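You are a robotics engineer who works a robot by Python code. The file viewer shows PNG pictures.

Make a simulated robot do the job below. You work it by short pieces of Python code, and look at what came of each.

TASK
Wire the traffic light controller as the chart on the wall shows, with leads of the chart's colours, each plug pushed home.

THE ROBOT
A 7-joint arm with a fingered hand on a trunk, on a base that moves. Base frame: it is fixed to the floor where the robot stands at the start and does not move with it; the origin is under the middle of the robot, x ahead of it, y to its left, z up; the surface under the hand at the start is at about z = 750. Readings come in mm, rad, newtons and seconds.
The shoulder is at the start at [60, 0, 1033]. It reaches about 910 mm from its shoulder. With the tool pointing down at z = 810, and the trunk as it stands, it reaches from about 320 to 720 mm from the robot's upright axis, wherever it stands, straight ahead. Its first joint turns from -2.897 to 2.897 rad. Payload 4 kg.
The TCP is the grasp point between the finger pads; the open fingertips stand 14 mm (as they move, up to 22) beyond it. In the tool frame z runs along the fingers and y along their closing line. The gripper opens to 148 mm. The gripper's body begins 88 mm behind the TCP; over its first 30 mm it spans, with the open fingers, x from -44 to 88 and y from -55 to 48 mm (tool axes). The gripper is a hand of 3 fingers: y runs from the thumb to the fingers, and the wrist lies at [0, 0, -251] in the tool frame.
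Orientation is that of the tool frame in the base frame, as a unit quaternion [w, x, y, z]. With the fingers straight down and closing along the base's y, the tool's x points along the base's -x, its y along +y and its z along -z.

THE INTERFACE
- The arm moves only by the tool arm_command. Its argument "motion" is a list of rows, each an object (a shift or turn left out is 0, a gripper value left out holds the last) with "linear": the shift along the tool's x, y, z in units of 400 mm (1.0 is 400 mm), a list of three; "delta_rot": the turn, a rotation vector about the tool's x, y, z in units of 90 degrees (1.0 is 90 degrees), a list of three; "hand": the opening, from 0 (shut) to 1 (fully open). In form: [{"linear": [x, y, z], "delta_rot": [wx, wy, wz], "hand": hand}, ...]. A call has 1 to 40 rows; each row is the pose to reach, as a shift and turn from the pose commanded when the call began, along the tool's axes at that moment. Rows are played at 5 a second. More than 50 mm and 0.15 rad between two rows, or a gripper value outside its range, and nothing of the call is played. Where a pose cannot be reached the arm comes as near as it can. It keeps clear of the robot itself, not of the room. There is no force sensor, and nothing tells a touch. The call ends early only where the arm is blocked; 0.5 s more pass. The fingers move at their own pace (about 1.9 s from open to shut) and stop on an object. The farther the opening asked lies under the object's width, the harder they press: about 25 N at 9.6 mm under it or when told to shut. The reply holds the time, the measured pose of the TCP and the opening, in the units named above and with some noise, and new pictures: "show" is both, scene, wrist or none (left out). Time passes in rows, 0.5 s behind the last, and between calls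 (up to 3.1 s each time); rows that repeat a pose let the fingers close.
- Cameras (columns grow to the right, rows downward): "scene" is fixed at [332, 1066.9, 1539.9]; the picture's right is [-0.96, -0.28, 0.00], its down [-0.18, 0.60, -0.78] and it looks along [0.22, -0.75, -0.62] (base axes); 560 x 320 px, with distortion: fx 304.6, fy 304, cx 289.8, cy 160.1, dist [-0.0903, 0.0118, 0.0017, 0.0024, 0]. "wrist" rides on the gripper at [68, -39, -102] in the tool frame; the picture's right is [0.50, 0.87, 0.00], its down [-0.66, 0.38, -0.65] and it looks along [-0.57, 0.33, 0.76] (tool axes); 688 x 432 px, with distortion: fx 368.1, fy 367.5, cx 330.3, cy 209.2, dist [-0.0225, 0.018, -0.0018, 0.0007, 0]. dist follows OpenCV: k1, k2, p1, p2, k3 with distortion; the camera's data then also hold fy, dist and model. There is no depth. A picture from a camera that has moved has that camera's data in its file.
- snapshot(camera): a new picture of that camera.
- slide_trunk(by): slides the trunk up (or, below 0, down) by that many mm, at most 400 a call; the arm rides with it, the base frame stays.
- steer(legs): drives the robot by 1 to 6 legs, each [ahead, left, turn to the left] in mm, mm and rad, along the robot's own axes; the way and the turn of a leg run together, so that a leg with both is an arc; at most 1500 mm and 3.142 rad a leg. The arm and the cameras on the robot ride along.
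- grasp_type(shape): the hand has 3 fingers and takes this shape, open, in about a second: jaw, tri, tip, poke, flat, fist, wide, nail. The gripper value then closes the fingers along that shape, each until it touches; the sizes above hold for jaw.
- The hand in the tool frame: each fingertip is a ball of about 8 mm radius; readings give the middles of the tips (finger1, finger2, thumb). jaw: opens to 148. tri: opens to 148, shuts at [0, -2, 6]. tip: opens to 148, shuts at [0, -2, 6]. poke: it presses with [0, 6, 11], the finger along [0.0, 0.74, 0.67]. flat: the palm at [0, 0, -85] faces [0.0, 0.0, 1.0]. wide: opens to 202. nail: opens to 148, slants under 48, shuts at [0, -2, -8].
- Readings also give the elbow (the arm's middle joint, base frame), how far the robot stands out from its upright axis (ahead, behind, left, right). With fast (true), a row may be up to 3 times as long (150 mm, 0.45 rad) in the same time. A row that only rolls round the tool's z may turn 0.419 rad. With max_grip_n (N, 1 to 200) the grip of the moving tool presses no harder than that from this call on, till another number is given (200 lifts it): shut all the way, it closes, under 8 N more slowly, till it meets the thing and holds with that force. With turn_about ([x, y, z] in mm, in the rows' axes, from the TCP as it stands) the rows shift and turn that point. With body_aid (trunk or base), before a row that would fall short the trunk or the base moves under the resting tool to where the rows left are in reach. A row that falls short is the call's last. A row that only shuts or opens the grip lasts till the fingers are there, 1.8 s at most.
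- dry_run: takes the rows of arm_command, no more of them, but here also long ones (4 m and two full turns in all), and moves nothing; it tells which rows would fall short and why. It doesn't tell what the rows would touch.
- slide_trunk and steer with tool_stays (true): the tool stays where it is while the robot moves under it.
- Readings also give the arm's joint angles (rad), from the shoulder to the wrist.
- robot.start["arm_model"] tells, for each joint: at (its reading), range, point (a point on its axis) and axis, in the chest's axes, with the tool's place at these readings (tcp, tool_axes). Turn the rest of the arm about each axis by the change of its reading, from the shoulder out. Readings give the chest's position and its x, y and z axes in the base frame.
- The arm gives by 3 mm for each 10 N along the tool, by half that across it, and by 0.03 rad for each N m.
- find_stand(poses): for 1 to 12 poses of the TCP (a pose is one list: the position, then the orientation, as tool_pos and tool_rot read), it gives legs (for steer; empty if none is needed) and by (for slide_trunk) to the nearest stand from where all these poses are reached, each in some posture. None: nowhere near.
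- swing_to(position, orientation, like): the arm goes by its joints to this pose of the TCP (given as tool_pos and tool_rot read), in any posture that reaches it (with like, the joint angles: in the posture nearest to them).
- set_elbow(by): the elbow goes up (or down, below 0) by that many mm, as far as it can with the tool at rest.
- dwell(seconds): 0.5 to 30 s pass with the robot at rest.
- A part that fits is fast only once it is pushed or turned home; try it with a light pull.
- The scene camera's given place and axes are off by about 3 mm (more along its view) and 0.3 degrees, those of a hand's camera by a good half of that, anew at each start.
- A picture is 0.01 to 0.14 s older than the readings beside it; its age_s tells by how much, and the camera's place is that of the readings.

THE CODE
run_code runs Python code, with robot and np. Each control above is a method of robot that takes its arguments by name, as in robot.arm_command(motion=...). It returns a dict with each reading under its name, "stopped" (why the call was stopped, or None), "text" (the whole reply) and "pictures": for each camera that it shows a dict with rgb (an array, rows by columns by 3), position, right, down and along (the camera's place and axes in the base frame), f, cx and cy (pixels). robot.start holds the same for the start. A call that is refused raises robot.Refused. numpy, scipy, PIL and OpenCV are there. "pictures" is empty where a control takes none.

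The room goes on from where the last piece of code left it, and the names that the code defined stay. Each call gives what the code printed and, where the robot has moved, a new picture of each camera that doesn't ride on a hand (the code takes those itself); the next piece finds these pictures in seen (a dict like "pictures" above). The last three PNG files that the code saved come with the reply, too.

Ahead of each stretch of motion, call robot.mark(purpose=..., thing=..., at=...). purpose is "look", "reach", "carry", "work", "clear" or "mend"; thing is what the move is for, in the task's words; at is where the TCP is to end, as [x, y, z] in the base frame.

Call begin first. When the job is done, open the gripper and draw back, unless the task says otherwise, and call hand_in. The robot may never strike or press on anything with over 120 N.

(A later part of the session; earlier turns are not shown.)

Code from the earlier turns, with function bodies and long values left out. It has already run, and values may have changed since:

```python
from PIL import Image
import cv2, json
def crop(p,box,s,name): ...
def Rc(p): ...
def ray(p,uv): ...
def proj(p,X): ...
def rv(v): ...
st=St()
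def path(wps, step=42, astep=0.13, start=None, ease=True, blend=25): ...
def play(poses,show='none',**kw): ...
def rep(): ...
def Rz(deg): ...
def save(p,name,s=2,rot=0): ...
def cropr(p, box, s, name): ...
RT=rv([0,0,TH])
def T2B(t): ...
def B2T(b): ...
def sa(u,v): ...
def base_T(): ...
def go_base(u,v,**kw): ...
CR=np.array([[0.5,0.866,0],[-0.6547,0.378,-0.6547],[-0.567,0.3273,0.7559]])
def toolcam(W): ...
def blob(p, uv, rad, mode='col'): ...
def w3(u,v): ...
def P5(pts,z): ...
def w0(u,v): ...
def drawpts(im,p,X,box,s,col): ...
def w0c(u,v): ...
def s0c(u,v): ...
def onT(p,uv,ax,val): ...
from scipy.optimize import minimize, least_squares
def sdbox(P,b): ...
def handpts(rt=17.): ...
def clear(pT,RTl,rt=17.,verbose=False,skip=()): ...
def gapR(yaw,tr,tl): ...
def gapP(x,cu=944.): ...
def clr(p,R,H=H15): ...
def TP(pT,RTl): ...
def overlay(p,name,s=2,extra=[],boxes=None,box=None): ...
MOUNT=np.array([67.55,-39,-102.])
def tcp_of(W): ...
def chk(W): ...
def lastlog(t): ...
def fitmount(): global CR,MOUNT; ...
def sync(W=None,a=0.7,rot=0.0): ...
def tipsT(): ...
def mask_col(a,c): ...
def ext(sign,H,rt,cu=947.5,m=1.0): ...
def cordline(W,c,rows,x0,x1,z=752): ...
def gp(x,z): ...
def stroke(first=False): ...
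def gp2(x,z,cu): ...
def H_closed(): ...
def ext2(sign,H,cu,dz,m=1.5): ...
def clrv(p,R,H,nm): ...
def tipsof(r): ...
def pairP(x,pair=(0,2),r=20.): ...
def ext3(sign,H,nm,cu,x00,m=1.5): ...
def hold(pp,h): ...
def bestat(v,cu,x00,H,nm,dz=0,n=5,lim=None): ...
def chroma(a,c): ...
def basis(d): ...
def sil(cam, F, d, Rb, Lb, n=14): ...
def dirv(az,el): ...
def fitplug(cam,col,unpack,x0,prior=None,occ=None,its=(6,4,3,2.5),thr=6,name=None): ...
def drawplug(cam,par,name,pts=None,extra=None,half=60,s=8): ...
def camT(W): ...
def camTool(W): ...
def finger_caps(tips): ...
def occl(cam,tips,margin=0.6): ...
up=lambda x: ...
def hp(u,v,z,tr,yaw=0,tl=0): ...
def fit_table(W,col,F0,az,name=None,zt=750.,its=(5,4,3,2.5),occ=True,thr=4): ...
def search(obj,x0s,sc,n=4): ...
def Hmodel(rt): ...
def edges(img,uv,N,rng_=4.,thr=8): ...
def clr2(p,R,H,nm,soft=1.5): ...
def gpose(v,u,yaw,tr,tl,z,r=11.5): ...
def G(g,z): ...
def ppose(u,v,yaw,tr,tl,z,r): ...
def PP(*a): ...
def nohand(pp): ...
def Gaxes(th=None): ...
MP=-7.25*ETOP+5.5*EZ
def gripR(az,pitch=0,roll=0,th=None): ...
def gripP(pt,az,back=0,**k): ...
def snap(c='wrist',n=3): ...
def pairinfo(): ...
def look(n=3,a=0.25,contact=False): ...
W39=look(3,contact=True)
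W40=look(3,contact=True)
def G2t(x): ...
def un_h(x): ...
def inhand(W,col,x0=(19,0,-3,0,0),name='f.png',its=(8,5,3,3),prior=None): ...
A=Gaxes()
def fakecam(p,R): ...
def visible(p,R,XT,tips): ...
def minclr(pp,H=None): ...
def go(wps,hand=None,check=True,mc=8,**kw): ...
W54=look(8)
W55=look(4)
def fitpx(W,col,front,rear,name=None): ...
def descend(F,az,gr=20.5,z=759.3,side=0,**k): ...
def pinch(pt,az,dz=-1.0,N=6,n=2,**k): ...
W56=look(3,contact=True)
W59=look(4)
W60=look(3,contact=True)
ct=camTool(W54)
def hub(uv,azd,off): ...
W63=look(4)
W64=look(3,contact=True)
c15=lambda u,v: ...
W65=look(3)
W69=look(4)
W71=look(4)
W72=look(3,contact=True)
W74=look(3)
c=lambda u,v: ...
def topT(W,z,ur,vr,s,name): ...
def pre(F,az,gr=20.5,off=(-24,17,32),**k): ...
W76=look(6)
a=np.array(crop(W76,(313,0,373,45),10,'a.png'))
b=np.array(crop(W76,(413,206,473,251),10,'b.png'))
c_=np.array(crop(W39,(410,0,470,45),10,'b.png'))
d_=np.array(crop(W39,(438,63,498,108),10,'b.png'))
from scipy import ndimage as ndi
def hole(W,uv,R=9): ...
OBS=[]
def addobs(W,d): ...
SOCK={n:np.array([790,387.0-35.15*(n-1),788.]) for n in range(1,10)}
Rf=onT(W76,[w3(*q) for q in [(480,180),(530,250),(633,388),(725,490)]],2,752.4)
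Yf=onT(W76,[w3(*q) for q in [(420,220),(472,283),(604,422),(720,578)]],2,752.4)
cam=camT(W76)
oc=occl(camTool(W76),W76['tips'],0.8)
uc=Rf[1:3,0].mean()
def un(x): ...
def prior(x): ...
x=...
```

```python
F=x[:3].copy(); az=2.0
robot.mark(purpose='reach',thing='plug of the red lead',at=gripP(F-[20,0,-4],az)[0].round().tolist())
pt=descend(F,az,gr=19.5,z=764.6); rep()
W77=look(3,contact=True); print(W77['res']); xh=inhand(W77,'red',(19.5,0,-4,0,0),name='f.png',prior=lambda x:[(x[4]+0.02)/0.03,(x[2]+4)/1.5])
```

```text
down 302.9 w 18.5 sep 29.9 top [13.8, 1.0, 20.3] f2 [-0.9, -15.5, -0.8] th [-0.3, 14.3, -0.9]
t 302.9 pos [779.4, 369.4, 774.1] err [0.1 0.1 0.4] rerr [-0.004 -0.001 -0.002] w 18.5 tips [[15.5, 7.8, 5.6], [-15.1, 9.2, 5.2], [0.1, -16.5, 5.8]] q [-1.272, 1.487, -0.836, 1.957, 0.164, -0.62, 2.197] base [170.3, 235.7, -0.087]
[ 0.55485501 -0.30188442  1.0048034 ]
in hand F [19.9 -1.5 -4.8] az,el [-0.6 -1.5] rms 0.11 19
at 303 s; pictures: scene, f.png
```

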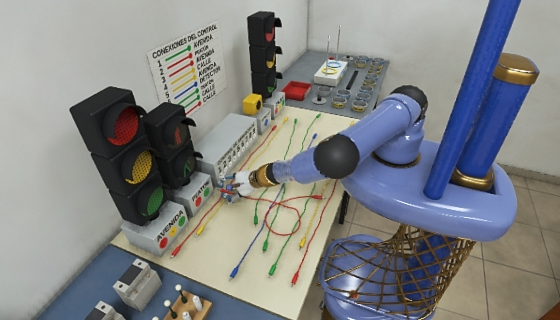

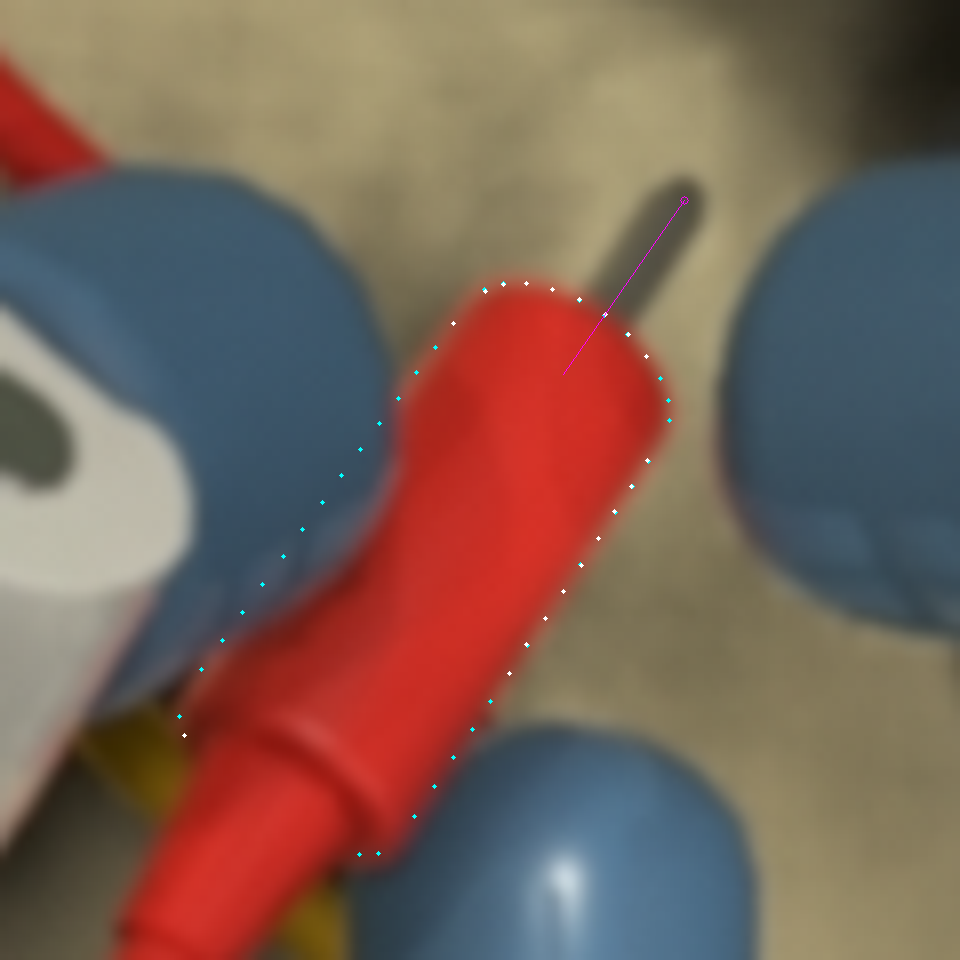

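```python
pt=pt+[0,-0.7,-2.0]
p,R=gripP(pt,az)
play([(p,R,None)]+[(p,R,9/148)]*3,max_grip_n=6); print(st.r['time_s'],pairinfo())
W78=look(3,contact=True); print(W78['res']); xh=inhand(W78,'red',xh,name='f.png',prior=lambda x:[(x[4]+0.02)/0.05,(x[2]+2.5)/1.5])
```

```text
304.3 w 13.1 sep 23.2 top [4.8, 0.8, 13.3] f2 [0.7, -11.7, 2.7] th [0.5, 11.4, -0.1]
[ 0.55939902 -0.23280103  0.6450982 ]
in hand F [19.4  0.1  0. ] az,el [ 1.6 -1.7] rms 0.19 10
at 304 s; pictures: scene, f.png
```

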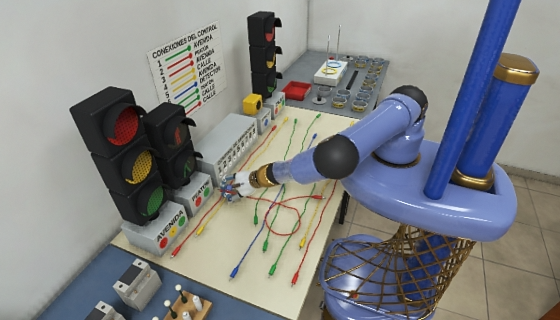

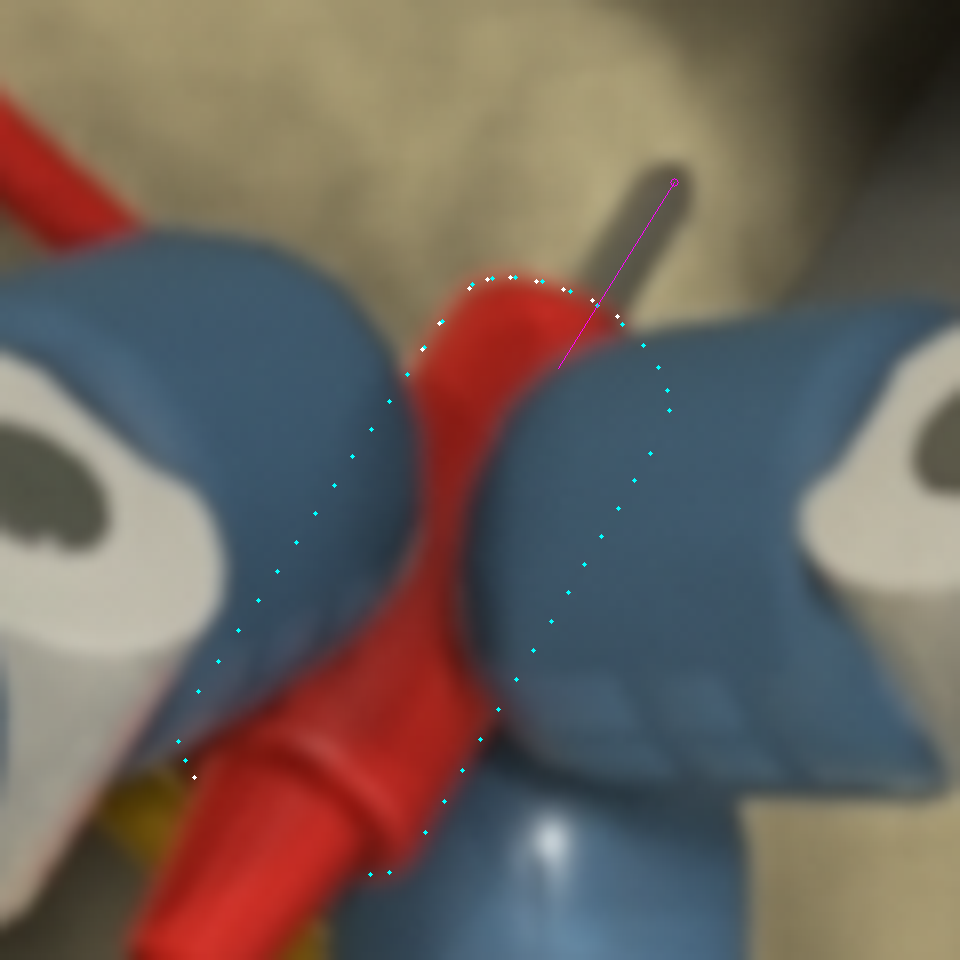

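```python
DIM=dict(Rb=5.95,Lb=26.8,r1=4.3,r2=2.7,Lr=11.0,rp=1.9,Lp=14.0)
def model_pts(cam,F,d,D):
    o=cam['position']; w=o-F; w=w-(w@d)*d; Dd=np.linalg.norm(w); w=w/Dd; s=np.cross(d,w); P=[];Q=[];I=[];tag=[]
    def side(t0,t1,ra,rb,n,tg):
        k=(rb-ra)/(t1-t0); to=(o-F)@d
        for sg in (1,-1):
            for t in np.linspace(t0,t1,n):
                r=ra+k*(t-t0); ca=(r+k*(to-t))/Dd; e=ca*w+sg*np.sqrt(1-ca*ca)*s
                P.append(F+t*d+r*e); Q.append(F+(t+0.3)*d+(r+0.3*k)*e); I.append(F+t*d); tag.append(tg)
    def rim(t,r,angs,far,tg):
        for a in np.radians(angs):
            e=(-1 if far else 1)*np.cos(a)*w+np.sin(a)*s; P.append(F+t*d+r*e); Q.append(F+t*d+r*e+0.3*np.cross(d,e)); I.append(F+(t+(-6 if t>=0 else 6))*d); tag.append(tg)
    Lb,Rb,Lr=D['Lb'],D['Rb'],D['Lr']
    side(-Lb+1.5,-1.5,Rb,Rb,14,'b')
    kk=(D['r1']-D['r2'])/Lr; side(-Lb-Lr+1.2,-Lb-5.5,D['r2']+1.2*kk,D['r1']-5.5*kk,5,'c')
    rim(0,Rb,np.linspace(-72,72,13),False,'f'); rim(-Lb,Rb,[-80,-70,-60,60,70,80],True,'r')
    rim(-Lb,Rb,np.linspace(-45,60,8),False,'s')
    side(6.5,D['Lp']-D['rp']-0.5,D['rp'],D['rp'],5,'p')
    C=F+(D['Lp']-D['rp'])*d; v=(C-o)/np.linalg.norm(C-o); a1=d-(d@v)*v; a1/=np.linalg.norm(a1); a2=np.cross(v,a1)
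    for a in np.radians([-60,-30,0,30,60]):
        e=np.cos(a)*a1+np.sin(a)*a2; P.append(C+D['rp']*e); Q.append(C+D['rp']*e+0.3*np.cross(v,e)); I.append(C); tag.append('t')
    uv=proj(cam,P); T=proj(cam,Q)-uv; T/=np.linalg.norm(T,axis=1)[:,None]; N=np.c_[-T[:,1],T[:,0]]
    N*=np.sign(((uv-proj(cam,I))*N).sum(1))[:,None]
    return uv,N,np.array(tag)
def prof(img,uv,N,ts):
    X=uv[:,None,:]+ts[None,:,None]*N[:,None,:]; T=np.c_[-N[:,1],N[:,0]]; out=0
    for sft in (-0.7,0,0.7):
        Y=X+sft*T[:,None,:]; out=out+np.stack([ndi.map_coordinates(img[...,c],[Y[...,1],Y[...,0]],order=1,mode='nearest') for c in range(img.shape[2])],-1)/3
    return out
def hue_ok(c,col):
    R,G,B=c[...,0],c[...,1],c[...,2]
    return {'red':(R>1.7*G)&(R>1.7*B),'green':(G>1.35*R)&(G>1.3*B),'blue':(B>1.9*R)&(B>1.55*G),'yellow':(B<0.45*G)&(R>G*0.95)&(R<1.6*G)}[col]
def find_edges(cam,col,uv,N,tag,rg):
    ts=np.arange(-rg-3,rg+3.01,0.25); Pf=prof(cam['rgb'],uv,N,ts); e=np.full(len(uv),np.nan); m=np.abs(ts)<=rg
    for i in range(len(uv)):
        p=Pf[i]; g=np.gradient(ndi.gaussian_filter1d(p,2,axis=0),axis=0)*4
        if tag[i] in 'bcfr': sc=-chroma(g,col)
        elif tag[i]=='s': sc=-g.sum(1)/2
        else: sc=np.linalg.norm(g,axis=1)
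        j=np.argmax(np.where(m,sc,-1e9))
        if sc[j]<(3 if tag[i]!='s' else 2.5) or not(m[j-1] and m[j+1]): continue
        if tag[i] in 'bcfr' and (not hue_ok(p[j-10],col) or hue_ok(p[j+11],col)): continue
        if tag[i] in 'pt' and (hue_ok(p[j-7],col)): continue
        if tag[i]=='s': e[i]=ts[j]; continue
        a,b=p[j-9],p[j+9]; u_=b-a; f=(p[j-9:j+10]-a)@u_/(u_@u_); e[i]=ts[j+9]-np.trapezoid(np.clip(f,0,1),dx=0.25)
    return e
def occ2(tips,uv,margin=0.2):
    D=ray(ct,uv); out=np.zeros(len(uv),bool)
    for i,(a,b,r) in enumerate(finger_caps(tips)):
        if 3<=i<6: continue
        X=np.linspace(a,b,12)-MOUNT; out|=np.linalg.norm(np.cross(D[:,None,:],X[None]),axis=2).min(1)<r+margin
    return out
SIG=dict(b=0.35,c=0.45,f=0.35,r=0.5,s=0.7,p=0.4,t=0.45)
def fit2(W,col,x0,prior=None,its=(5,3,2,2),name=None,D=None,free=(),use='bcfrspt'):
    D=dict(D or DIM); cam=camTool(W); x=np.r_[x0[:5],[D[k] for k in free]]
    def mk(y):
        E=dict(D); E.update(zip(free,y[5:])); return model_pts(cam,G2t(y[:3]),A@dirv(y[3],y[4]),E)
    for it,rg in enumerate(its):
        uv,N,tag=mk(x); e=find_edges(cam,col,uv,N,tag,rg if True else 2); ok=~np.isnan(e)&~occ2(W['tips'],uv)&np.isin(tag,list(use))
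        if rg>3.5: ok&=np.isin(tag,list('bcfr'))
        tgt=uv+np.nan_to_num(e)[:,None]*N; sg=np.array([SIG[t] for t in tag])
        res=lambda y:np.r_[(((mk(y)[0]-tgt)*N).sum(1)/sg)[ok],prior(y) if prior else [],(y[:3]-x0[:3])/6,(y[3:5]-x0[3:5])/0.3,(y[5:]-[D[k] for k in free])/1.]
        s=least_squares(res,x,loss='soft_l1',x_scale='jac'); x=s.x
    r=res(x)[:ok.sum()]*sg[ok]; cov=np.linalg.pinv(s.jac.T@s.jac)
    if name:
        uv=mk(x)[0]; box=(270,100,390,240); sc=7; im=np.array(crop(W,box,sc,name)); f=lambda q:tuple(np.round((q+.5-box[:2])*sc-.5).astype(int).tolist())
        for q in uv: cv2.circle(im,f(q),1,(0,255,255),-1)
        for q in tgt[ok]: cv2.circle(im,f(q),2,(255,255,255),-1)
        Image.fromarray(im).save(name)
    return dict(x=x,rms=np.sqrt(np.mean(r**2)),n={t:int((tag[ok]==t).sum()) for t in SIG},sd=np.sqrt(np.diag(cov)),cov=cov,bias={t:round(float(np.mean(r[tag[ok]==t])),2) for t in SIG if (tag[ok]==t).any()},data=(cam,tgt,N,ok,sg))
def show(f):
    x=f['x']; print('F',x[:3].round(2),'az,el',np.degrees(x[3:5]).round(1),x[5:].round(2),'sd',f['sd'][:3].round(2),np.degrees(f['sd'][3:5]).round(1),'rms',round(f['rms'],2),list(f['n'].values()),f['bias'])
FR={}
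for nm,W,x0 in (('78',W78,[19.4,0,-1,0.03,0]),('77',W77,[19.9,-1.5,-4.8,0,0]),('74',W74,[20,0,-1,0,0]),('72',W72,[20,0,-1,0,0]),('71',W71,[20.9,0,-5,0.14,0]),('65',W65,[21.4,2.3,-5.5,0.15,0]),('64',W64,[20.6,-2.3,-4.6,0.05,0.03]),('60',W60,[19.7,0,0,-0.03,0.1]),('56',W56,[18.7,-0.7,-1.5,-0.04,0.1])):
    FR[nm]=fit2(W,'red',np.array(x0,float),name='f%s.png'%nm if nm in('78','77','74') else None); print(nm,end=' '); show(FR[nm])
```

```text
78 F [20.16 -0.59 -1.  ] az,el [ 1.5 -2.3] [] sd [0.46 0.34 0.5 ] [0.5 0.6] rms 0.53 [5, 10, 8, 3, 2, 10, 5] {'b': -0.03, 'c': 0.18, 'f': -0.06, 'r': -0.73, 's': 0.76, 'p': 0.78, 't': 0.09}
77 F [20.09 -1.62 -5.08] az,el [-0.1 -1.4] [] sd [0.45 0.34 0.49] [0.4 0.6] rms 0.5 [16, 10, 13, 6, 1, 10, 5] {'b': 0.04, 'c': 0.49, 'f': -0.03, 'r': -0.74, 's': -0.02, 'p': 0.8, 't': 0.22}
74 F [21.84 -1.75 -2.44] az,el [-0.   0.1] [] sd [0.65 0.48 0.7 ] [0.5 0.7] rms 0.67 [7, 9, 7, 3, 0, 9, 5] {'b': -0.03, 'c': 0.55, 'f': -0.06, 'r': -1.15, 'p': 0.41, 't': 0.21}
72 F [19.52 -0.03 -0.63] az,el [-0.7 -2.3] [] sd [0.39 0.29 0.42] [0.5 0.7] rms 0.47 [9, 9, 7, 3, 0, 9, 5] {'b': -0.14, 'c': 0.11, 'f': 0.05, 'r': -0.1, 'p': 0.19, 't': 0.08}
71 F [19.68  0.72 -4.28] az,el [ 6.4 -1.5] [] sd [0.3  0.23 0.34] [0.5 0.6] rms 0.4 [13, 10, 11, 6, 1, 10, 5] {'b': -0.05, 'c': 0.26, 'f': -0.07, 'r': -0.24, 's': -0.97, 'p': 0.57, 't': 0.25}
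65 F [20.38  3.03 -4.47] az,el [ 7.9 -1.8] [] sd [0.3  0.22 0.33] [0.4 0.6] rms 0.33 [19, 10, 13, 6, 1, 10, 5] {'b': -0.08, 'c': 0.28, 'f': 0.05, 'r': -0.19, 's': -0.24, 'p': 0.33, 't': 0.06}
64 F [19.21 -0.95 -3.13] az,el [ 3.  -0.9] [] sd [0.34 0.26 0.36] [0.5 0.7] rms 0.5 [20, 10, 13, 6, 0, 10, 5] {'b': -0.22, 'c': 0.29, 'f': 0.05, 'r': -0.2, 'p': 0.68, 't': -0.06}
60 F [20.04 -0.09 -0.35] az,el [-1.6  3.4] [] sd [0.35 0.27 0.37] [0.4 0.6] rms 0.36 [16, 10, 9, 3, 0, 9, 5] {'b': 0.0, 'c': 0.06, 'f': 0.02, 'r': -0.19, 'p': 0.47, 't': 0.07}
56 F [19.65 -1.27 -2.35] az,el [-0.6  3.9] [] sd [0.37 0.29 0.4 ] [0.4 0.6] rms 0.34 [17, 10, 13, 3, 0, 10, 5] {'b': -0.04, 'c': 0.12, 'f': 0.02, 'r': -0.34, 'p': 0.42, 't': 0.08}
at 304 s; pictures: f78.png, f77.png, f74.png
```

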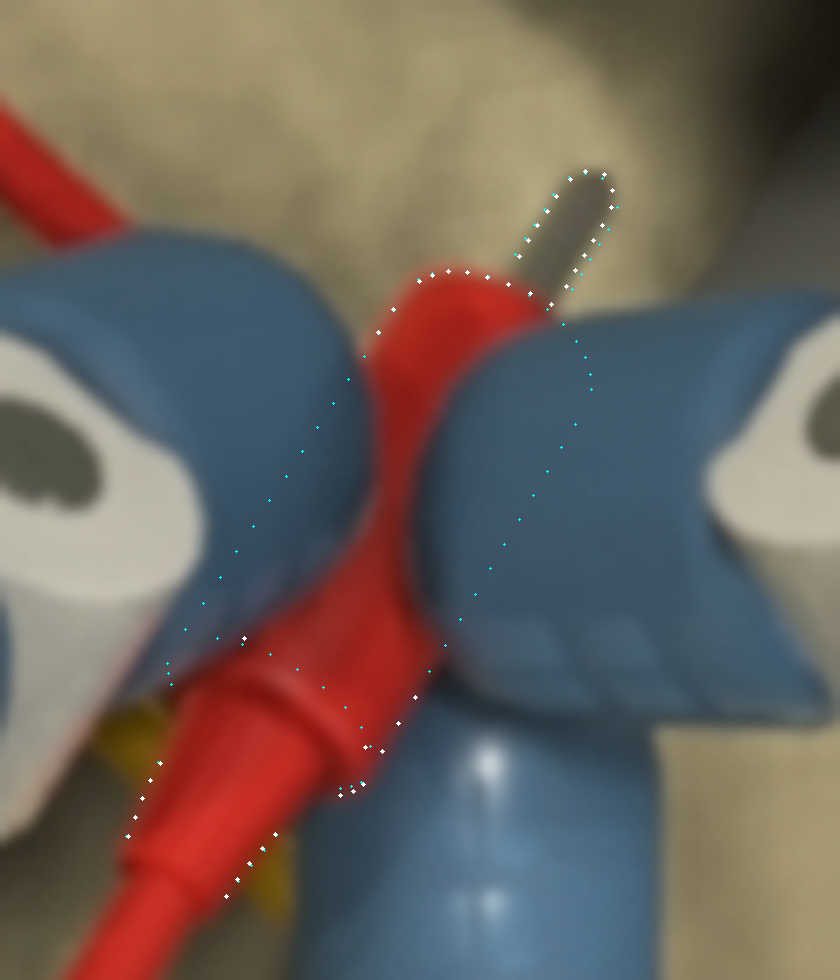

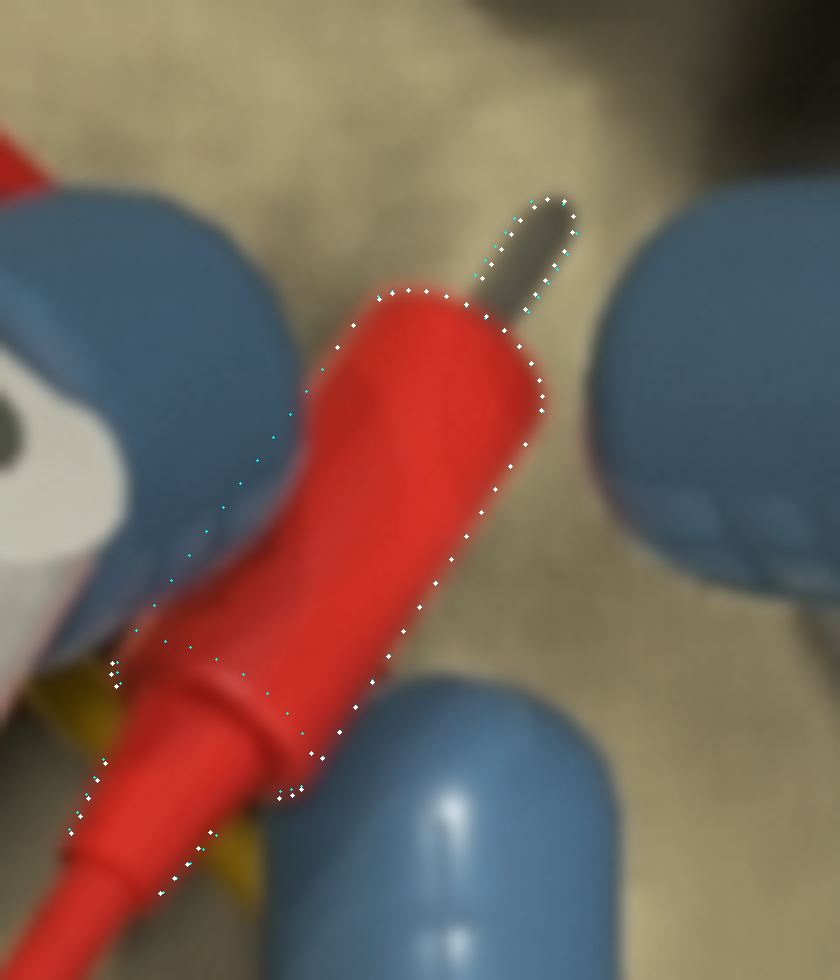

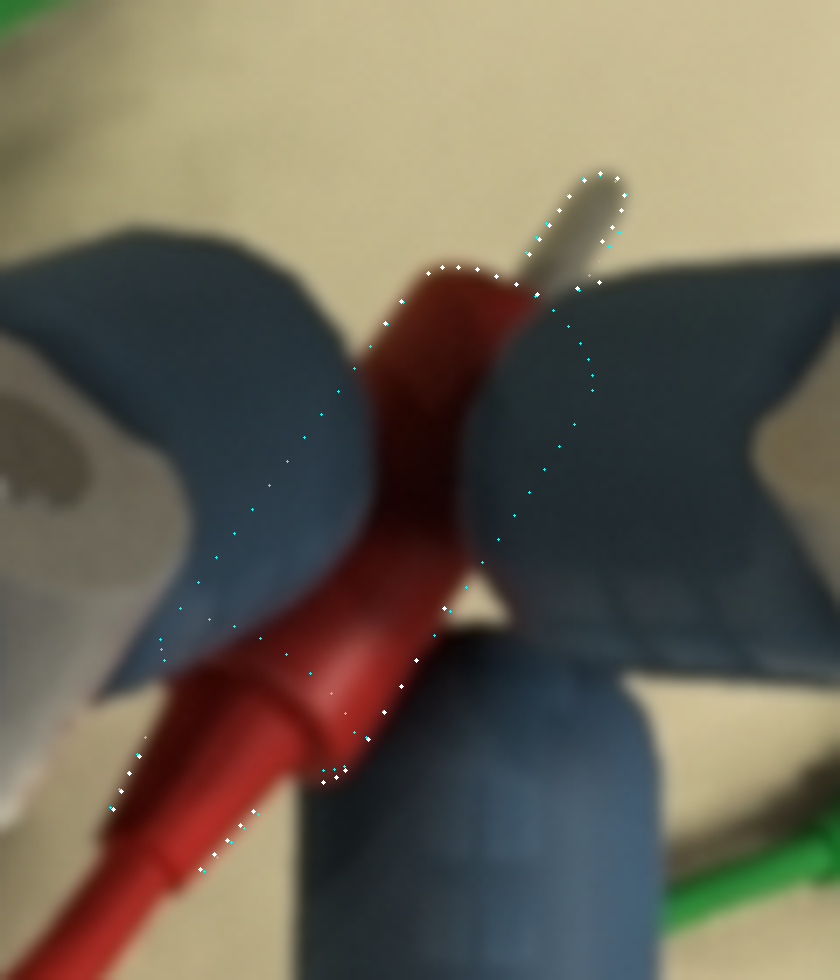

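```python
CAL=[(W71,FR['71']['x']),(W65,FR['65']['x']),(W64,FR['64']['x']),(W60,FR['60']['x']),(W56,FR['56']['x'])]
def toG(W,F,azd):
    p,R=W['tcp']; RG=RT.T@R@A; P=B2T(p+R@MP); f=(np.array(F)-P)@RG; dd=dirv(np.radians(azd),0)@RG; return np.r_[f,np.arctan2(dd[1],dd[0]),np.arcsin(dd[2])]
for W,F_,a_ in ((W55,[619.3,-136.5,756],-82),(W59,[618.5,-135.8,756],-82),(W63,[616.3,-136.5,756],-82.8),(W69,[654.8,-133.3,756],-66.7)):
    CAL.append((W,fit2(W,'red',toG(W,F_,a_),use='bcfrpt')['x']))
keys=['Lb','r1','r2','rp','Lp']
def levelinfo(W,x):
    p,R=W['tcp']; RG=RT.T@R@A; P=B2T(p+R@MP); return (P+RG@x[:3])[2],np.arcsin((RG@dirv(x[3],x[4]))[2])
for it in range(3):
    fs=[fit2(W,'red',x,its=(2.5,2),use='bcfrpt',prior=lambda y,W=W:[levelinfo(W,y)[1]/0.008]) for W,x in CAL]
    def res(z):
        E=dict(DIM); E.update(zip(keys,z[:5])); out=[]
        for i,f in enumerate(fs):
            y=z[5+5*i:10+5*i]; cam_,tgt,N,ok,sg=f['data']; uv=model_pts(cam_,G2t(y[:3]),A@dirv(y[3],y[4]),E)[0]
            out+=[(((uv-tgt)*N).sum(1)/sg)[ok],[levelinfo(CAL[i][0],y)[1]/0.008]]
        return np.concatenate(out)
    s=least_squares(res,np.r_[[DIM[k_] for k_ in keys],np.concatenate([f['x'] for f in fs])],loss='soft_l1',x_scale='jac')
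    DIM.update(zip(keys,s.x[:5].round(2))); CAL=[(W,s.x[5+5*i:10+5*i]) for i,(W,x) in enumerate(CAL)]; print(DIM)
for (W,x),f in zip(CAL,fs): z,e=levelinfo(W,x); print(round(z,1),round(np.degrees(e),1),f['bias'],round(f['rms'],2))
for nm,W in (('78',W78),('77',W77),('74',W74),('72',W72)):
    FR[nm]=fit2(W,'red',FR[nm]['x'],use='bcfrpt'); print(nm,end=' '); show(FR[nm]); g=(np.array(W['tips'])-MP)@A; print('   pair mid',g[1:].mean(0).round(1))
```

```text
{'Rb': 5.95, 'Lb': np.float64(26.74), 'r1': np.float64(4.18), 'r2': np.float64(2.62), 'Lr': 11.0, 'rp': np.float64(1.69), 'Lp': np.float64(13.63)}
{'Rb': 5.95, 'Lb': np.float64(26.75), 'r1': np.float64(4.24), 'r2': np.float64(2.59), 'Lr': 11.0, 'rp': np.float64(1.68), 'Lp': np.float64(13.65)}
{'Rb': 5.95, 'Lb': np.float64(26.76), 'r1': np.float64(4.23), 'r2': np.float64(2.59), 'Lr': 11.0, 'rp': np.float64(1.68), 'Lp': np.float64(13.65)}
757.6 -0.1 {'b': -0.1, 'c': 0.05, 'f': -0.01, 'r': -0.04, 'p': 0.04, 't': 0.13} 0.25
757.1 -0.3 {'b': -0.09, 'c': 0.06, 'f': 0.07, 'r': -0.03, 'p': -0.17, 't': 0.1} 0.29
757.5 -0.6 {'b': -0.25, 'c': 0.04, 'f': 0.07, 'r': -0.04, 'p': 0.16, 't': 0.1} 0.43
757.1 -0.5 {'b': -0.03, 'c': -0.09, 'f': 0.05, 'r': 0.11, 'p': 0.03, 't': 0.19} 0.31
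756.5 -0.2 {'b': -0.01, 'c': 0.03, 'f': 0.05, 'r': -0.14, 'p': -0.06, 't': 0.09} 0.26
755.8 -0.2 {'b': -0.25, 'c': 0.25, 'f': 0.1, 'r': 0.08, 'p': -0.08, 't': -0.01} 0.36
756.7 -0.1 {'b': -0.06, 'c': 0.03, 'f': 0.09, 'r': 0.01, 'p': -0.17, 't': 0.04} 0.28
756.7 -0.1 {'b': -0.05, 'c': -0.05, 'f': 0.06, 'r': 0.03, 'p': -0.06, 't': 0.04} 0.28
757.4 -0.0 {'b': 0.03, 'c': -0.18, 'f': 0.08, 'r': 0.16, 'p': -0.04, 't': 0.02} 0.2
78 F [19.75 -0.14 -0.41] az,el [ 2.6 -0.9] [] sd [0.38 0.28 0.41] [0.4 0.6] rms 0.28 [6, 10, 8, 3, 0, 10, 5] {'b': 0.03, 'c': 0.09, 'f': -0.03, 'r': -0.28, 'p': 0.27, 't': 0.04}
   pair mid [ 0.6 -0.1  1.3]
77 F [19.96 -1.42 -4.76] az,el [ 0.9 -0.1] [] sd [0.34 0.27 0.38] [0.4 0.6] rms 0.29 [16, 10, 13, 6, 0, 10, 5] {'b': 0.06, 'c': 0.29, 'f': -0.0, 'r': -0.44, 'p': 0.28, 't': 0.1}
   pair mid [-0.6 -0.6 -0.9]
74 F [21.44 -1.3  -1.91] az,el [1.1 1.5] [] sd [0.52 0.39 0.57] [0.4 0.6] rms 0.47 [9, 9, 7, 3, 0, 9, 5] {'b': 0.02, 'c': 0.45, 'f': -0.04, 'r': -0.78, 'p': 0.19, 't': 0.09}
   pair mid [ 0.5 -0.4  1.8]
72 F [19.39  0.25 -0.36] az,el [ 0.4 -1. ] [] sd [0.4  0.3  0.43] [0.4 0.6] rms 0.36 [9, 10, 7, 3, 0, 9, 5] {'b': -0.22, 'c': 0.0, 'f': 0.14, 'r': 0.18, 'p': -0.05, 't': -0.05}
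   pair mid [ 0.5 -0.4  1.8]
at 304 s; pictures: none, as the robot has not moved
```

```python
def latprior(W):
    g=(np.array(W['tips'])-MP)@A; m=g[1:].mean(0); e=(g[2]-g[1]); e/=np.linalg.norm(e)
    def pr(y):
        dd=dirv(y[3],y[4]); c_=y[:3]+(m[0]-y[0])/dd[0]*dd; return [((c_-m)@e)/0.6]
    return pr
def held(W,col,x0,name=None,**kw):
    f=fit2(W,col,np.array(x0,float),prior=latprior(W),use='bcfrpt',name=name,**kw); show(f); return f['x'][:5]
def tipG(x): return x[:3]+DIM['Lp']*dirv(x[3],x[4])
def insP(tipT,x,yaw=0,pit=0):
    k=dict(pitch=pit-np.degrees(x[4])); a=yaw-np.degrees(x[3]); RG=gripR(a,**k)@A
    return gripP(np.array(tipT,float)-RG@tipG(x),a,**k)
xh=held(W78,'red',FR['78']['x'])
tgt=SOCK[2]-[11,0,0]
wp=[gripP(pt+[-2,-3,14],az),insP(tgt+[-3,25,-2],xh),insP(tgt,xh)]
robot.mark(purpose='carry',thing='red lead to socket 2',at=insP(SOCK[2]+[13,0,0],xh)[0].round().tolist())
go(wp,step=20,blend=8); print(st.r['time_s'],pairinfo()); rep()
W79=look(6); save(W79,'w.png',2); xh=held(W79,'red',xh,'f.png'); print(W79['res'])
```

```text
F [19.61 -0.03 -0.26] az,el [ 2.5 -1. ] [] sd [0.35 0.27 0.39] [0.4 0.6] rms 0.28 [6, 10, 8, 3, 0, 10, 5] {'b': 0.06, 'c': 0.11, 'f': -0.01, 'r': -0.24, 'p': 0.27, 't': 0.02}
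306.1 w 13.2 sep 23.0 top [4.8, 0.8, 13.3] f2 [0.1, -11.5, 2.6] th [0.5, 11.4, -0.1]
t 306.1 pos [773.3, 286.6, 797.3] err [ 0.8 -1.2  0.3] rerr [ 0.001  0.    -0.003] w 13.2 tips [[6.0, 2.5, 2.1], [-10.1, 7.4, 4.1], [-0.4, -13.4, 6.0]] q [-1.173, 1.452, -0.871, 2.096, 0.098, -0.756, 2.232] base [170.3, 235.7, -0.087]
F [19.31 -0.99 -1.23] az,el [-2.  -2.7] [] sd [0.45 0.3  0.44] [1.1 1.6] rms 0.65 [6, 10, 7, 3, 0, 9, 1] {'b': 0.16, 'c': 0.05, 'f': -0.08, 'r': -0.58, 'p': 1.07, 't': 1.48}
[ 0.55999259 -1.25460551  0.41511721]
at 306 s; pictures: scene, w.png, f.png
```

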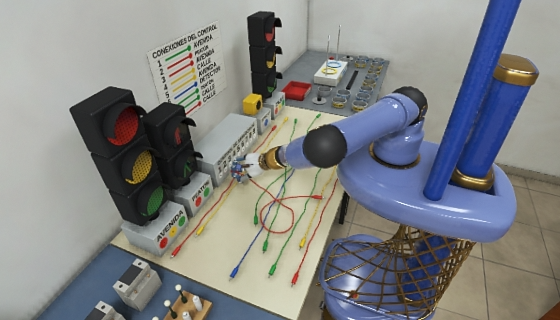

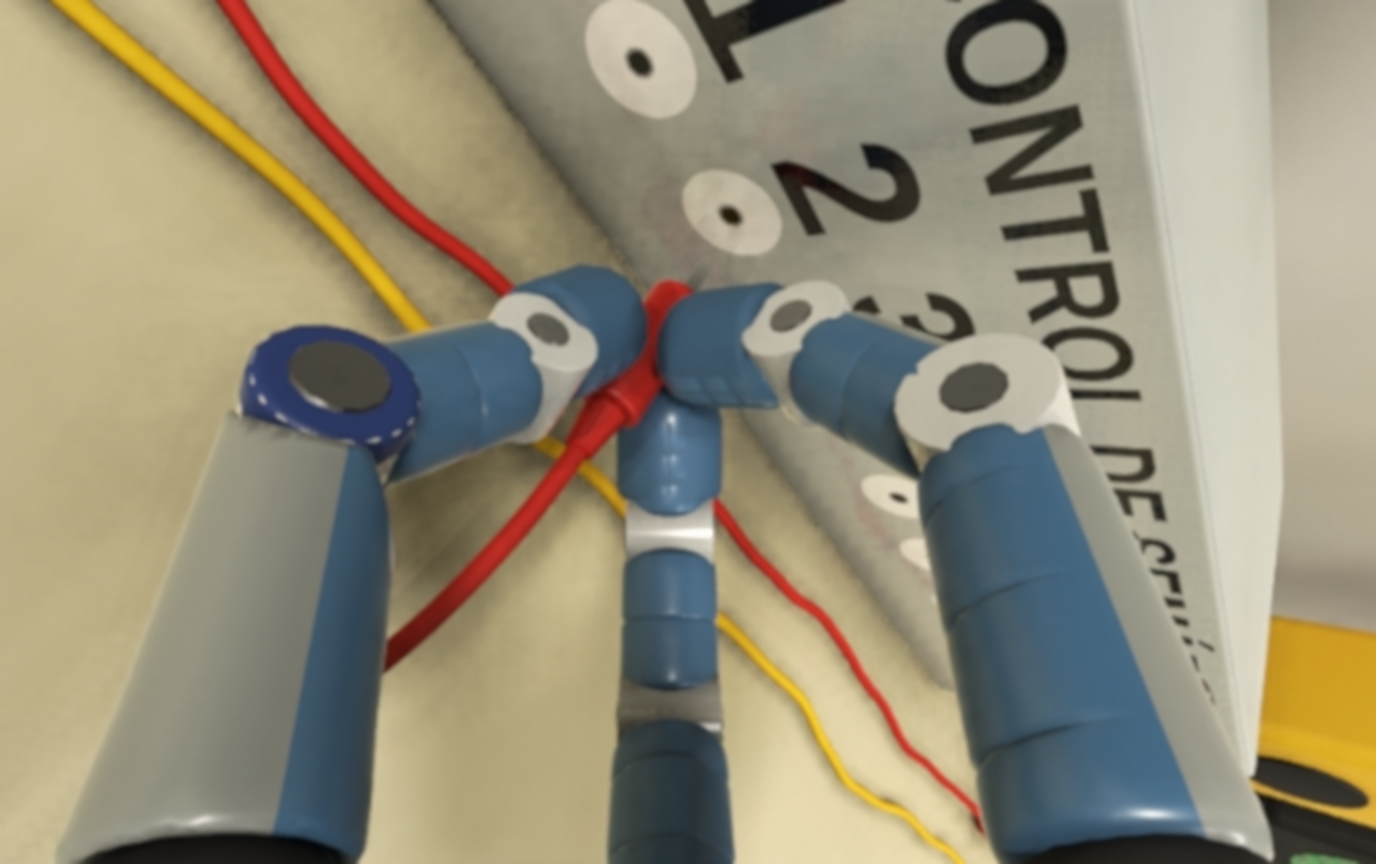

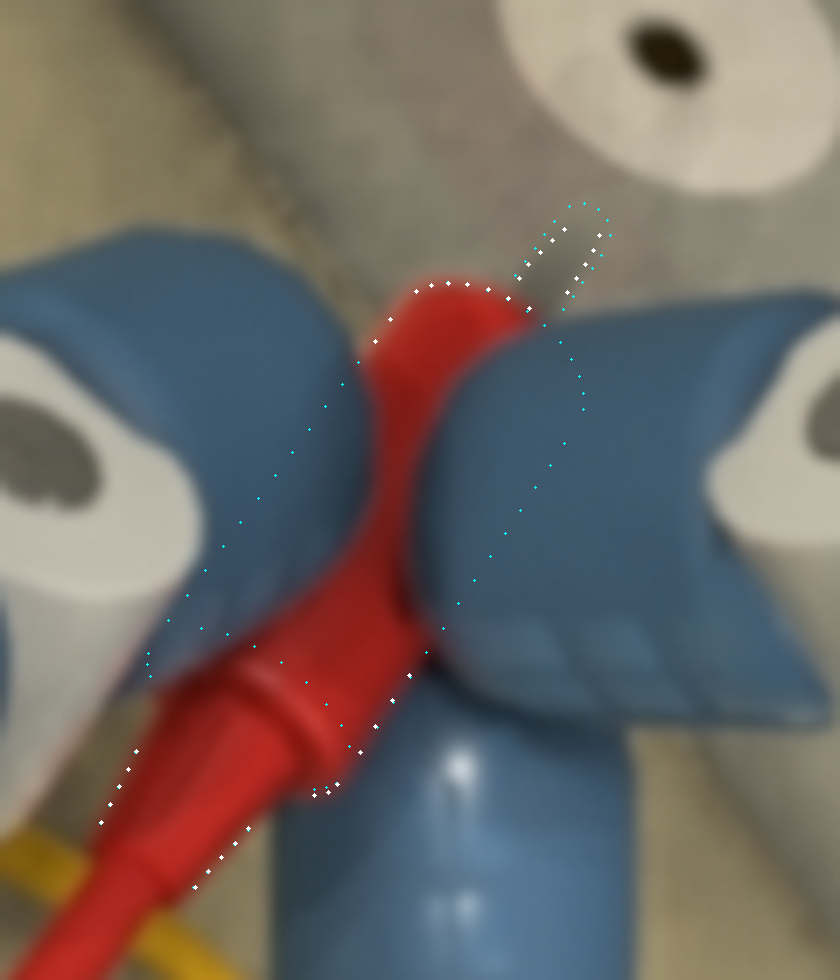

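```python
def circ(c_,r,n=36):
    a=np.linspace(0,2*np.pi,n,endpoint=False); return c_+r*np.c_[0*a,np.cos(a),np.sin(a)]
def moved(cam,y):
    c2=dict(cam); c2['position']=cam['position']+y[:3]; c2['right'],c2['down'],c2['along']=Rc(cam)@rv(y[3:6]).T; return c2
def ring_edges(cam,c_,r,rg,tips,sign=None):
    uv=proj(cam,circ(c_,r)); T=np.roll(uv,-1,0)-np.roll(uv,1,0); N=np.c_[-T[:,1],T[:,0]]/np.linalg.norm(T,axis=1)[:,None]; N*=np.sign(((uv-uv.mean(0))*N).sum(1))[:,None]
    ts=np.arange(-rg-3.5,rg+3.51,0.25); Pf=prof(cam['rgb'],uv,N,ts); e=np.full(len(uv),np.nan); m=np.abs(ts)<=rg
    ins=np.median(Pf[:,:6].mean(1),0); bad=occl(ct,tips,1.2)(uv,None,None)|(uv[:,0]<6)|(uv[:,1]<6)|(uv[:,0]>681)|(uv[:,1]>425)
    if (~bad).sum()<6: return uv,N,e
    ins=np.median(Pf[~bad,:6].mean(1),0); outs=np.median(Pf[~bad,-6:].mean(1),0); u_=outs-ins
    for i in np.nonzero(~bad)[0]:
        p=Pf[i]; f=(p-ins)@u_/(u_@u_); g=np.gradient(ndi.gaussian_filter1d(f,2)); j=np.argmax(np.where(m,g,-9))
        a,b=p[j-11],p[j+11]; w_=b-a
        if np.linalg.norm(a-ins)>0.55*np.linalg.norm(u_) or np.linalg.norm(b-outs)>0.7*np.linalg.norm(u_): continue
        e[i]=ts[j+11]-np.trapezoid(np.clip((p[j-11:j+12]-a)@w_/(w_@w_),0,1),dx=0.25)
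    return uv,N,e
RD={n:10.0 for n in range(1,10)}
def locate(W,keys,freeR=False,rg0=9,sig=1.5,verbose=True,skiphole=()):
    cam=camT(W); y=np.zeros(6+freeR); 
    H={}
    for k_ in keys:
        if k_ in skiphole: continue
        uv=proj(cam,[SOCK[k_]])
        if occl(ct,W['tips'],1.5)(uv,None,None)[0]: continue
        h=hole(W,uv[0],rg0)
        if h is not None: H[k_]=h
    E={}
    def res(y):
        c2=moved(cam,y); out=[(proj(c2,[SOCK[k_]])[0]-h)/0.25 for k_,h in H.items()]
        for k_,(tg,N,ok) in E.items(): out.append(((proj(c2,circ(SOCK[k_],RD[k_]+(y[6] if freeR else 0)))-tg)*N).sum(1)[ok]/0.5)
        return np.concatenate(out+[y[:3]/sig,y[3:6]/0.005])
    y=least_squares(res,y,loss='soft_l1',x_scale='jac').x
    for rg in (3.5,2):
        for k_ in keys:
            uv,N,e=ring_edges(moved(cam,y),SOCK[k_],RD[k_]+(y[6] if freeR else 0),rg,W['tips']); ok=~np.isnan(e)
            if ok.sum()>=6: E[k_]=(uv+np.nan_to_num(e)[:,None]*N,N,ok)
        s=least_squares(res,y,loss='soft_l1',x_scale='jac'); y=s.x
    sd=np.sqrt(np.diag(np.linalg.pinv(s.jac.T@s.jac)))
    if verbose: print('holes',list(H),'rings',{k_:int(v[2].sum()) for k_,v in E.items()},'shift',y[:3].round(2),'rot',(y[3:6]*1000).round(1),y[6:].round(2),'rms',np.sqrt(np.mean(res(y)[:-6]**2)).round(2))
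    c2=moved(cam,y); Rt=Rc(c2).T@CR; P=c2['position']-Rt@MOUNT+Rt@MP
    return P,Rt@A,c2
for W,ks in ((W79,[1,2,5]),(W39,[5,6,7]),(W40,[5,6,7]),(W54,[1,4,5,6]),(W76,[2,3,4])):
    locate(W,ks,freeR=True)
```

```text
holes [1, 2] rings {1: 29, 2: 36} shift [ 0.57 -0.02 -0.64] rot [-1.8 -0.8 -1.2] [1.18] rms 0.33
holes [5, 6] rings {5: 19, 6: 36, 7: 19} shift [-0.71  0.57  1.23] rot [-1.4 -0.6 -0.8] [1.16] rms 0.16
holes [5, 6, 7] rings {5: 19, 6: 36, 7: 36} shift [-0.83  0.5   0.32] rot [-1.5 -0.3 -1.4] [1.17] rms 0.21
holes [4, 5, 6] rings {1: 22, 4: 24, 5: 36, 6: 36} shift [-0.68  1.09 -2.14] rot [-1.7  0.2  0.8] [1.19] rms 0.3
holes [2] rings {2: 22, 3: 16} shift [-0.25  0.14  0.1 ] rot [-0.5 -0.1 -1.1] [1.11] rms 0.27
at 306 s; pictures: none, as the robot has not moved
```

```python
RD={n:11.17 for n in range(1,10)}
def held(W,col,x0,name=None,use='bcfrpt',elp=0.04,**kw):
    lp=latprior(W); x0=np.array(x0,float)
    f=fit2(W,col,x0,prior=lambda y:lp(y)+[(y[4]-x0[4])/elp],use=use,name=name,**kw); show(f); return f['x'][:5]
def state(W,key,keys,x,**kw):
    P,RG,c2=locate(W,keys,**kw); tip=P+RG@tipG(x); dd=RG@dirv(x[3],x[4]); e=tip-SOCK[key]
    ang_=np.degrees([np.arctan2(dd[1],dd[0]),np.arcsin(dd[2])])
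    print('tip rel socket',e.round(2),'plug yaw,pitch',ang_.round(1)); return e,ang_,P,RG
def cmdG():
    return B2T(st.p+st.R@MP),RT.T@st.R@A
def rel(x,dT,dyaw=0,dpit=0):
    # new commanded pose: the pin's tip shifts by dT, the hand turns about the tip
    P,RG=cmdG(); tip=P+RG@tipG(x); R2=Rz(dyaw)@rv([0,-np.radians(dpit),0])@RG; P2=tip+np.array(dT,float)-R2@tipG(x); Rt=R2@A.T
    return TP(P2-Rt@MP,Rt)
xh=held(W79,'red',[19.5,-0.3,-0.5,-0.02,-0.01],use='bcfr')
e,an,P,RG=state(W79,2,[1,2,5],xh)
p,R=rel(xh,np.array([-4,0,0])-e,-an[0],-an[1])
play(nohand(path([(p,R)],step=6,astep=0.05))); print(st.r['time_s'],pairinfo())
W80=look(6,a=0); xh=held(W80,'red',xh,'f.png'); e,an,P,RG=state(W80,2,[1,2,5],xh)
```

```text
F [19.38 -0.89 -1.01] az,el [-0.8 -0.8] [] sd [0.42 0.28 0.42] [1.  1.4] rms 0.2 [6, 10, 7, 3, 0, 0, 0] {'b': 0.06, 'c': 0.12, 'f': -0.0, 'r': -0.26}
holes [1, 2] rings {1: 29, 2: 36} shift [ 0.57 -0.01 -0.69] rot [-1.8 -1.  -1.4] [] rms 0.33
tip rel socket [-10.53  -2.45  -1.05] plug yaw,pitch [-3.5  0.2]
307.1 w 13.2 sep 23.3 top [4.8, 0.8, 13.3] f2 [0.1, -11.5, 2.6] th [0.7, 11.7, 1.0]
F [19.26 -0.89 -1.01] az,el [-1.4 -1.2] [] sd [0.39 0.3  0.43] [0.4 0.6] rms 0.43 [5, 8, 7, 3, 0, 8, 4] {'b': 0.18, 'c': 0.12, 'f': -0.05, 'r': -0.38, 'p': 0.1, 't': 0.08}
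holes [1, 2] rings {1: 36, 2: 30, 5: 10} shift [ 1.26 -0.03 -0.85] rot [-2.   0.2 -2.2] [] rms 0.83
tip rel socket [-3.54 -0.31 -0.21] plug yaw,pitch [-0.6 -0.2]
at 307 s; pictures: scene, f.png
```

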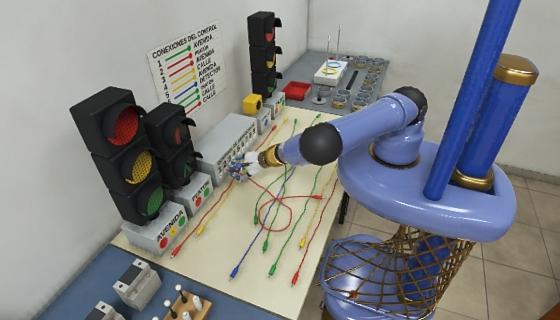

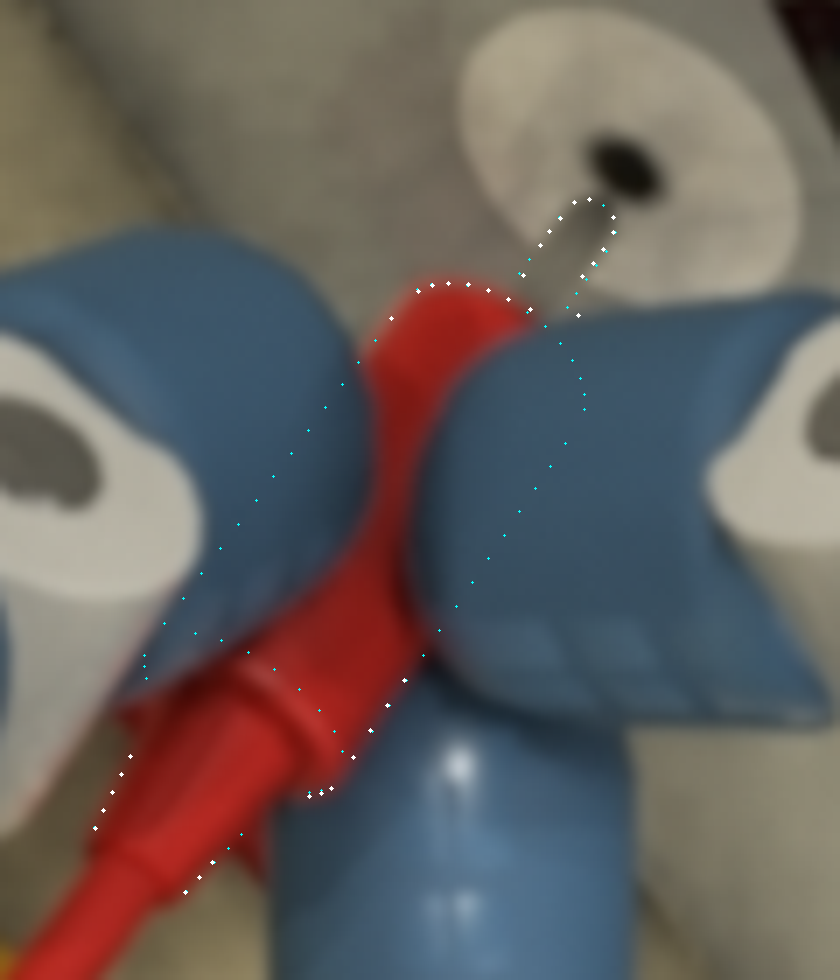

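```python
robot.mark(purpose='work',thing='plug of the red lead into socket 2',at=insP(SOCK[2]+[13.6,0,0],xh)[0].round().tolist())
pp=[rel(xh,[du,-e[1],-e[2]])+(None,) for du in (2,4.5,7,8.5)]
play(pp); print(st.r['time_s'],pairinfo()); rep()
W81=look(6,a=0); xh2=held(W81,'red',xh,'f.png',use='bcfr'); e,an,P,RG=state(W81,2,[1,2,5],xh2,skiphole=[2])
```

```text
308.3 w 13.4 sep 24.2 top [4.8, 0.8, 13.3] f2 [-0.1, -12.4, 0.5] th [0.7, 11.7, 1.0]
t 308.3 pos [785.2, 285.8, 798.8] err [-2.4 -1.   0.3] rerr [-0.003 -0.001 -0.004] w 13.4 tips [[6.0, 2.5, 2.1], [-12.2, 7.3, 5.1], [0.6, -13.2, 5.5]] q [-1.121, 1.449, -0.88, 2.068, 0.031, -0.81, 2.215] base [170.2, 235.7, -0.087]
F [18.41 -0.46 -0.12] az,el [-0.8  2.1] [] sd [0.41 0.29 0.44] [1.1 1.7] rms 0.21 [6, 4, 6, 3, 0, 0, 0] {'b': 0.1, 'c': 0.18, 'f': -0.03, 'r': -0.28}
holes [1] rings {1: 36, 2: 19, 5: 14} shift [-0.79  0.38 -0.96] rot [-2.1  0.2 -2.2] [] rms 0.38
tip rel socket [2.01 0.93 1.5 ] plug yaw,pitch [-0.1  3. ]
at 308 s; pictures: scene, f.png
```

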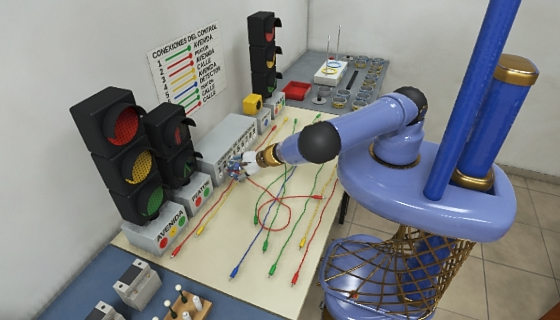

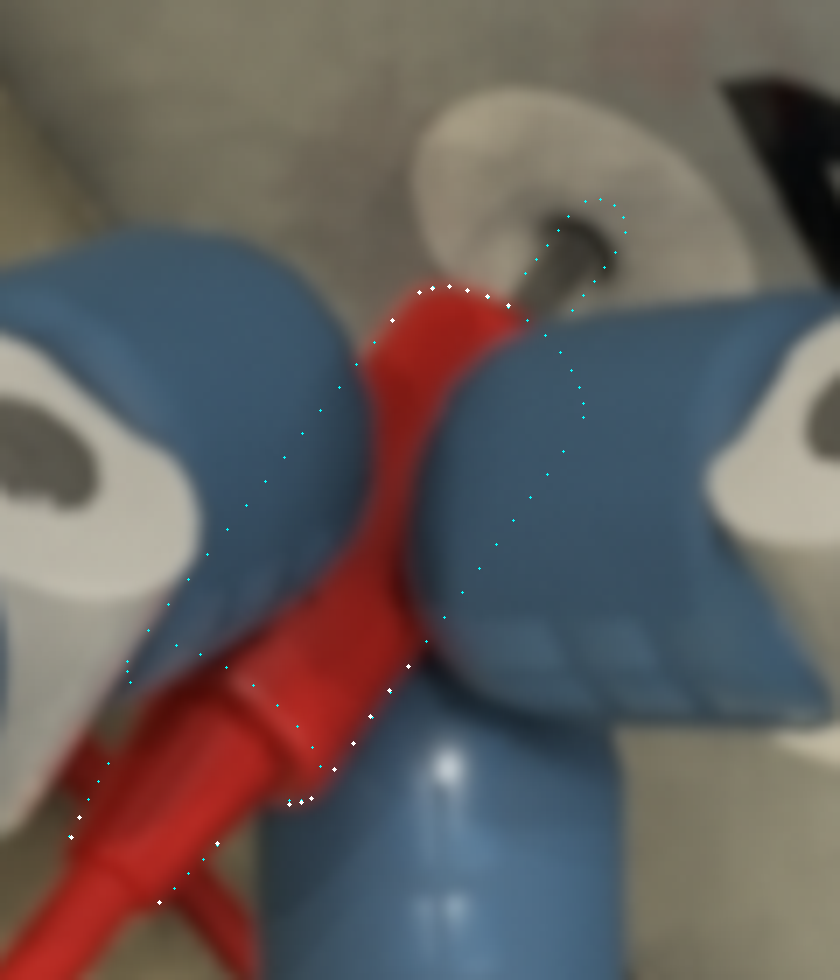

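```python
pp=[rel(xh,[du,0,0])+(None,) for du in (2,4,5)]
play(pp); print(st.r['time_s'],pairinfo()); rep()
W82=look(6,a=0); xh2=held(W82,'red',xh2,'f.png',use='bcfr'); e,an,P,RG=state(W82,2,[1,2,5],xh2,skiphole=[2])
```

```text
309.2 w 13.8 sep 23.0 top [4.8, 0.8, 13.3] f2 [-0.7, -11.2, -0.2] th [0.7, 11.7, 1.0]
t 309.2 pos [791.7, 287.5, 799.0] err [-0.9  1.1  0.5] rerr [-0.002  0.001 -0.004] w 13.8 tips [[6.0, 2.5, 2.1], [-12.4, 5.8, 5.0], [0.6, -13.2, 5.5]] q [-1.112, 1.445, -0.881, 2.054, 0.024, -0.799, 2.211] base [170.3, 235.7, -0.087]
F [17.33 -0.77 -0.52] az,el [-2.1  1.9] [] sd [0.51 0.37 0.57] [1.  1.5] rms 0.31 [6, 5, 6, 3, 0, 0, 0] {'b': 0.1, 'c': 0.34, 'f': -0.03, 'r': -0.22}
holes [1] rings {1: 36, 2: 14, 5: 17} shift [-1.65  1.16 -0.12] rot [-1.5  0.7 -2.6] [] rms 0.41
tip rel socket [4.99 1.08 1.76] plug yaw,pitch [-1.4  2.7]
at 309 s; pictures: scene, f.png
```

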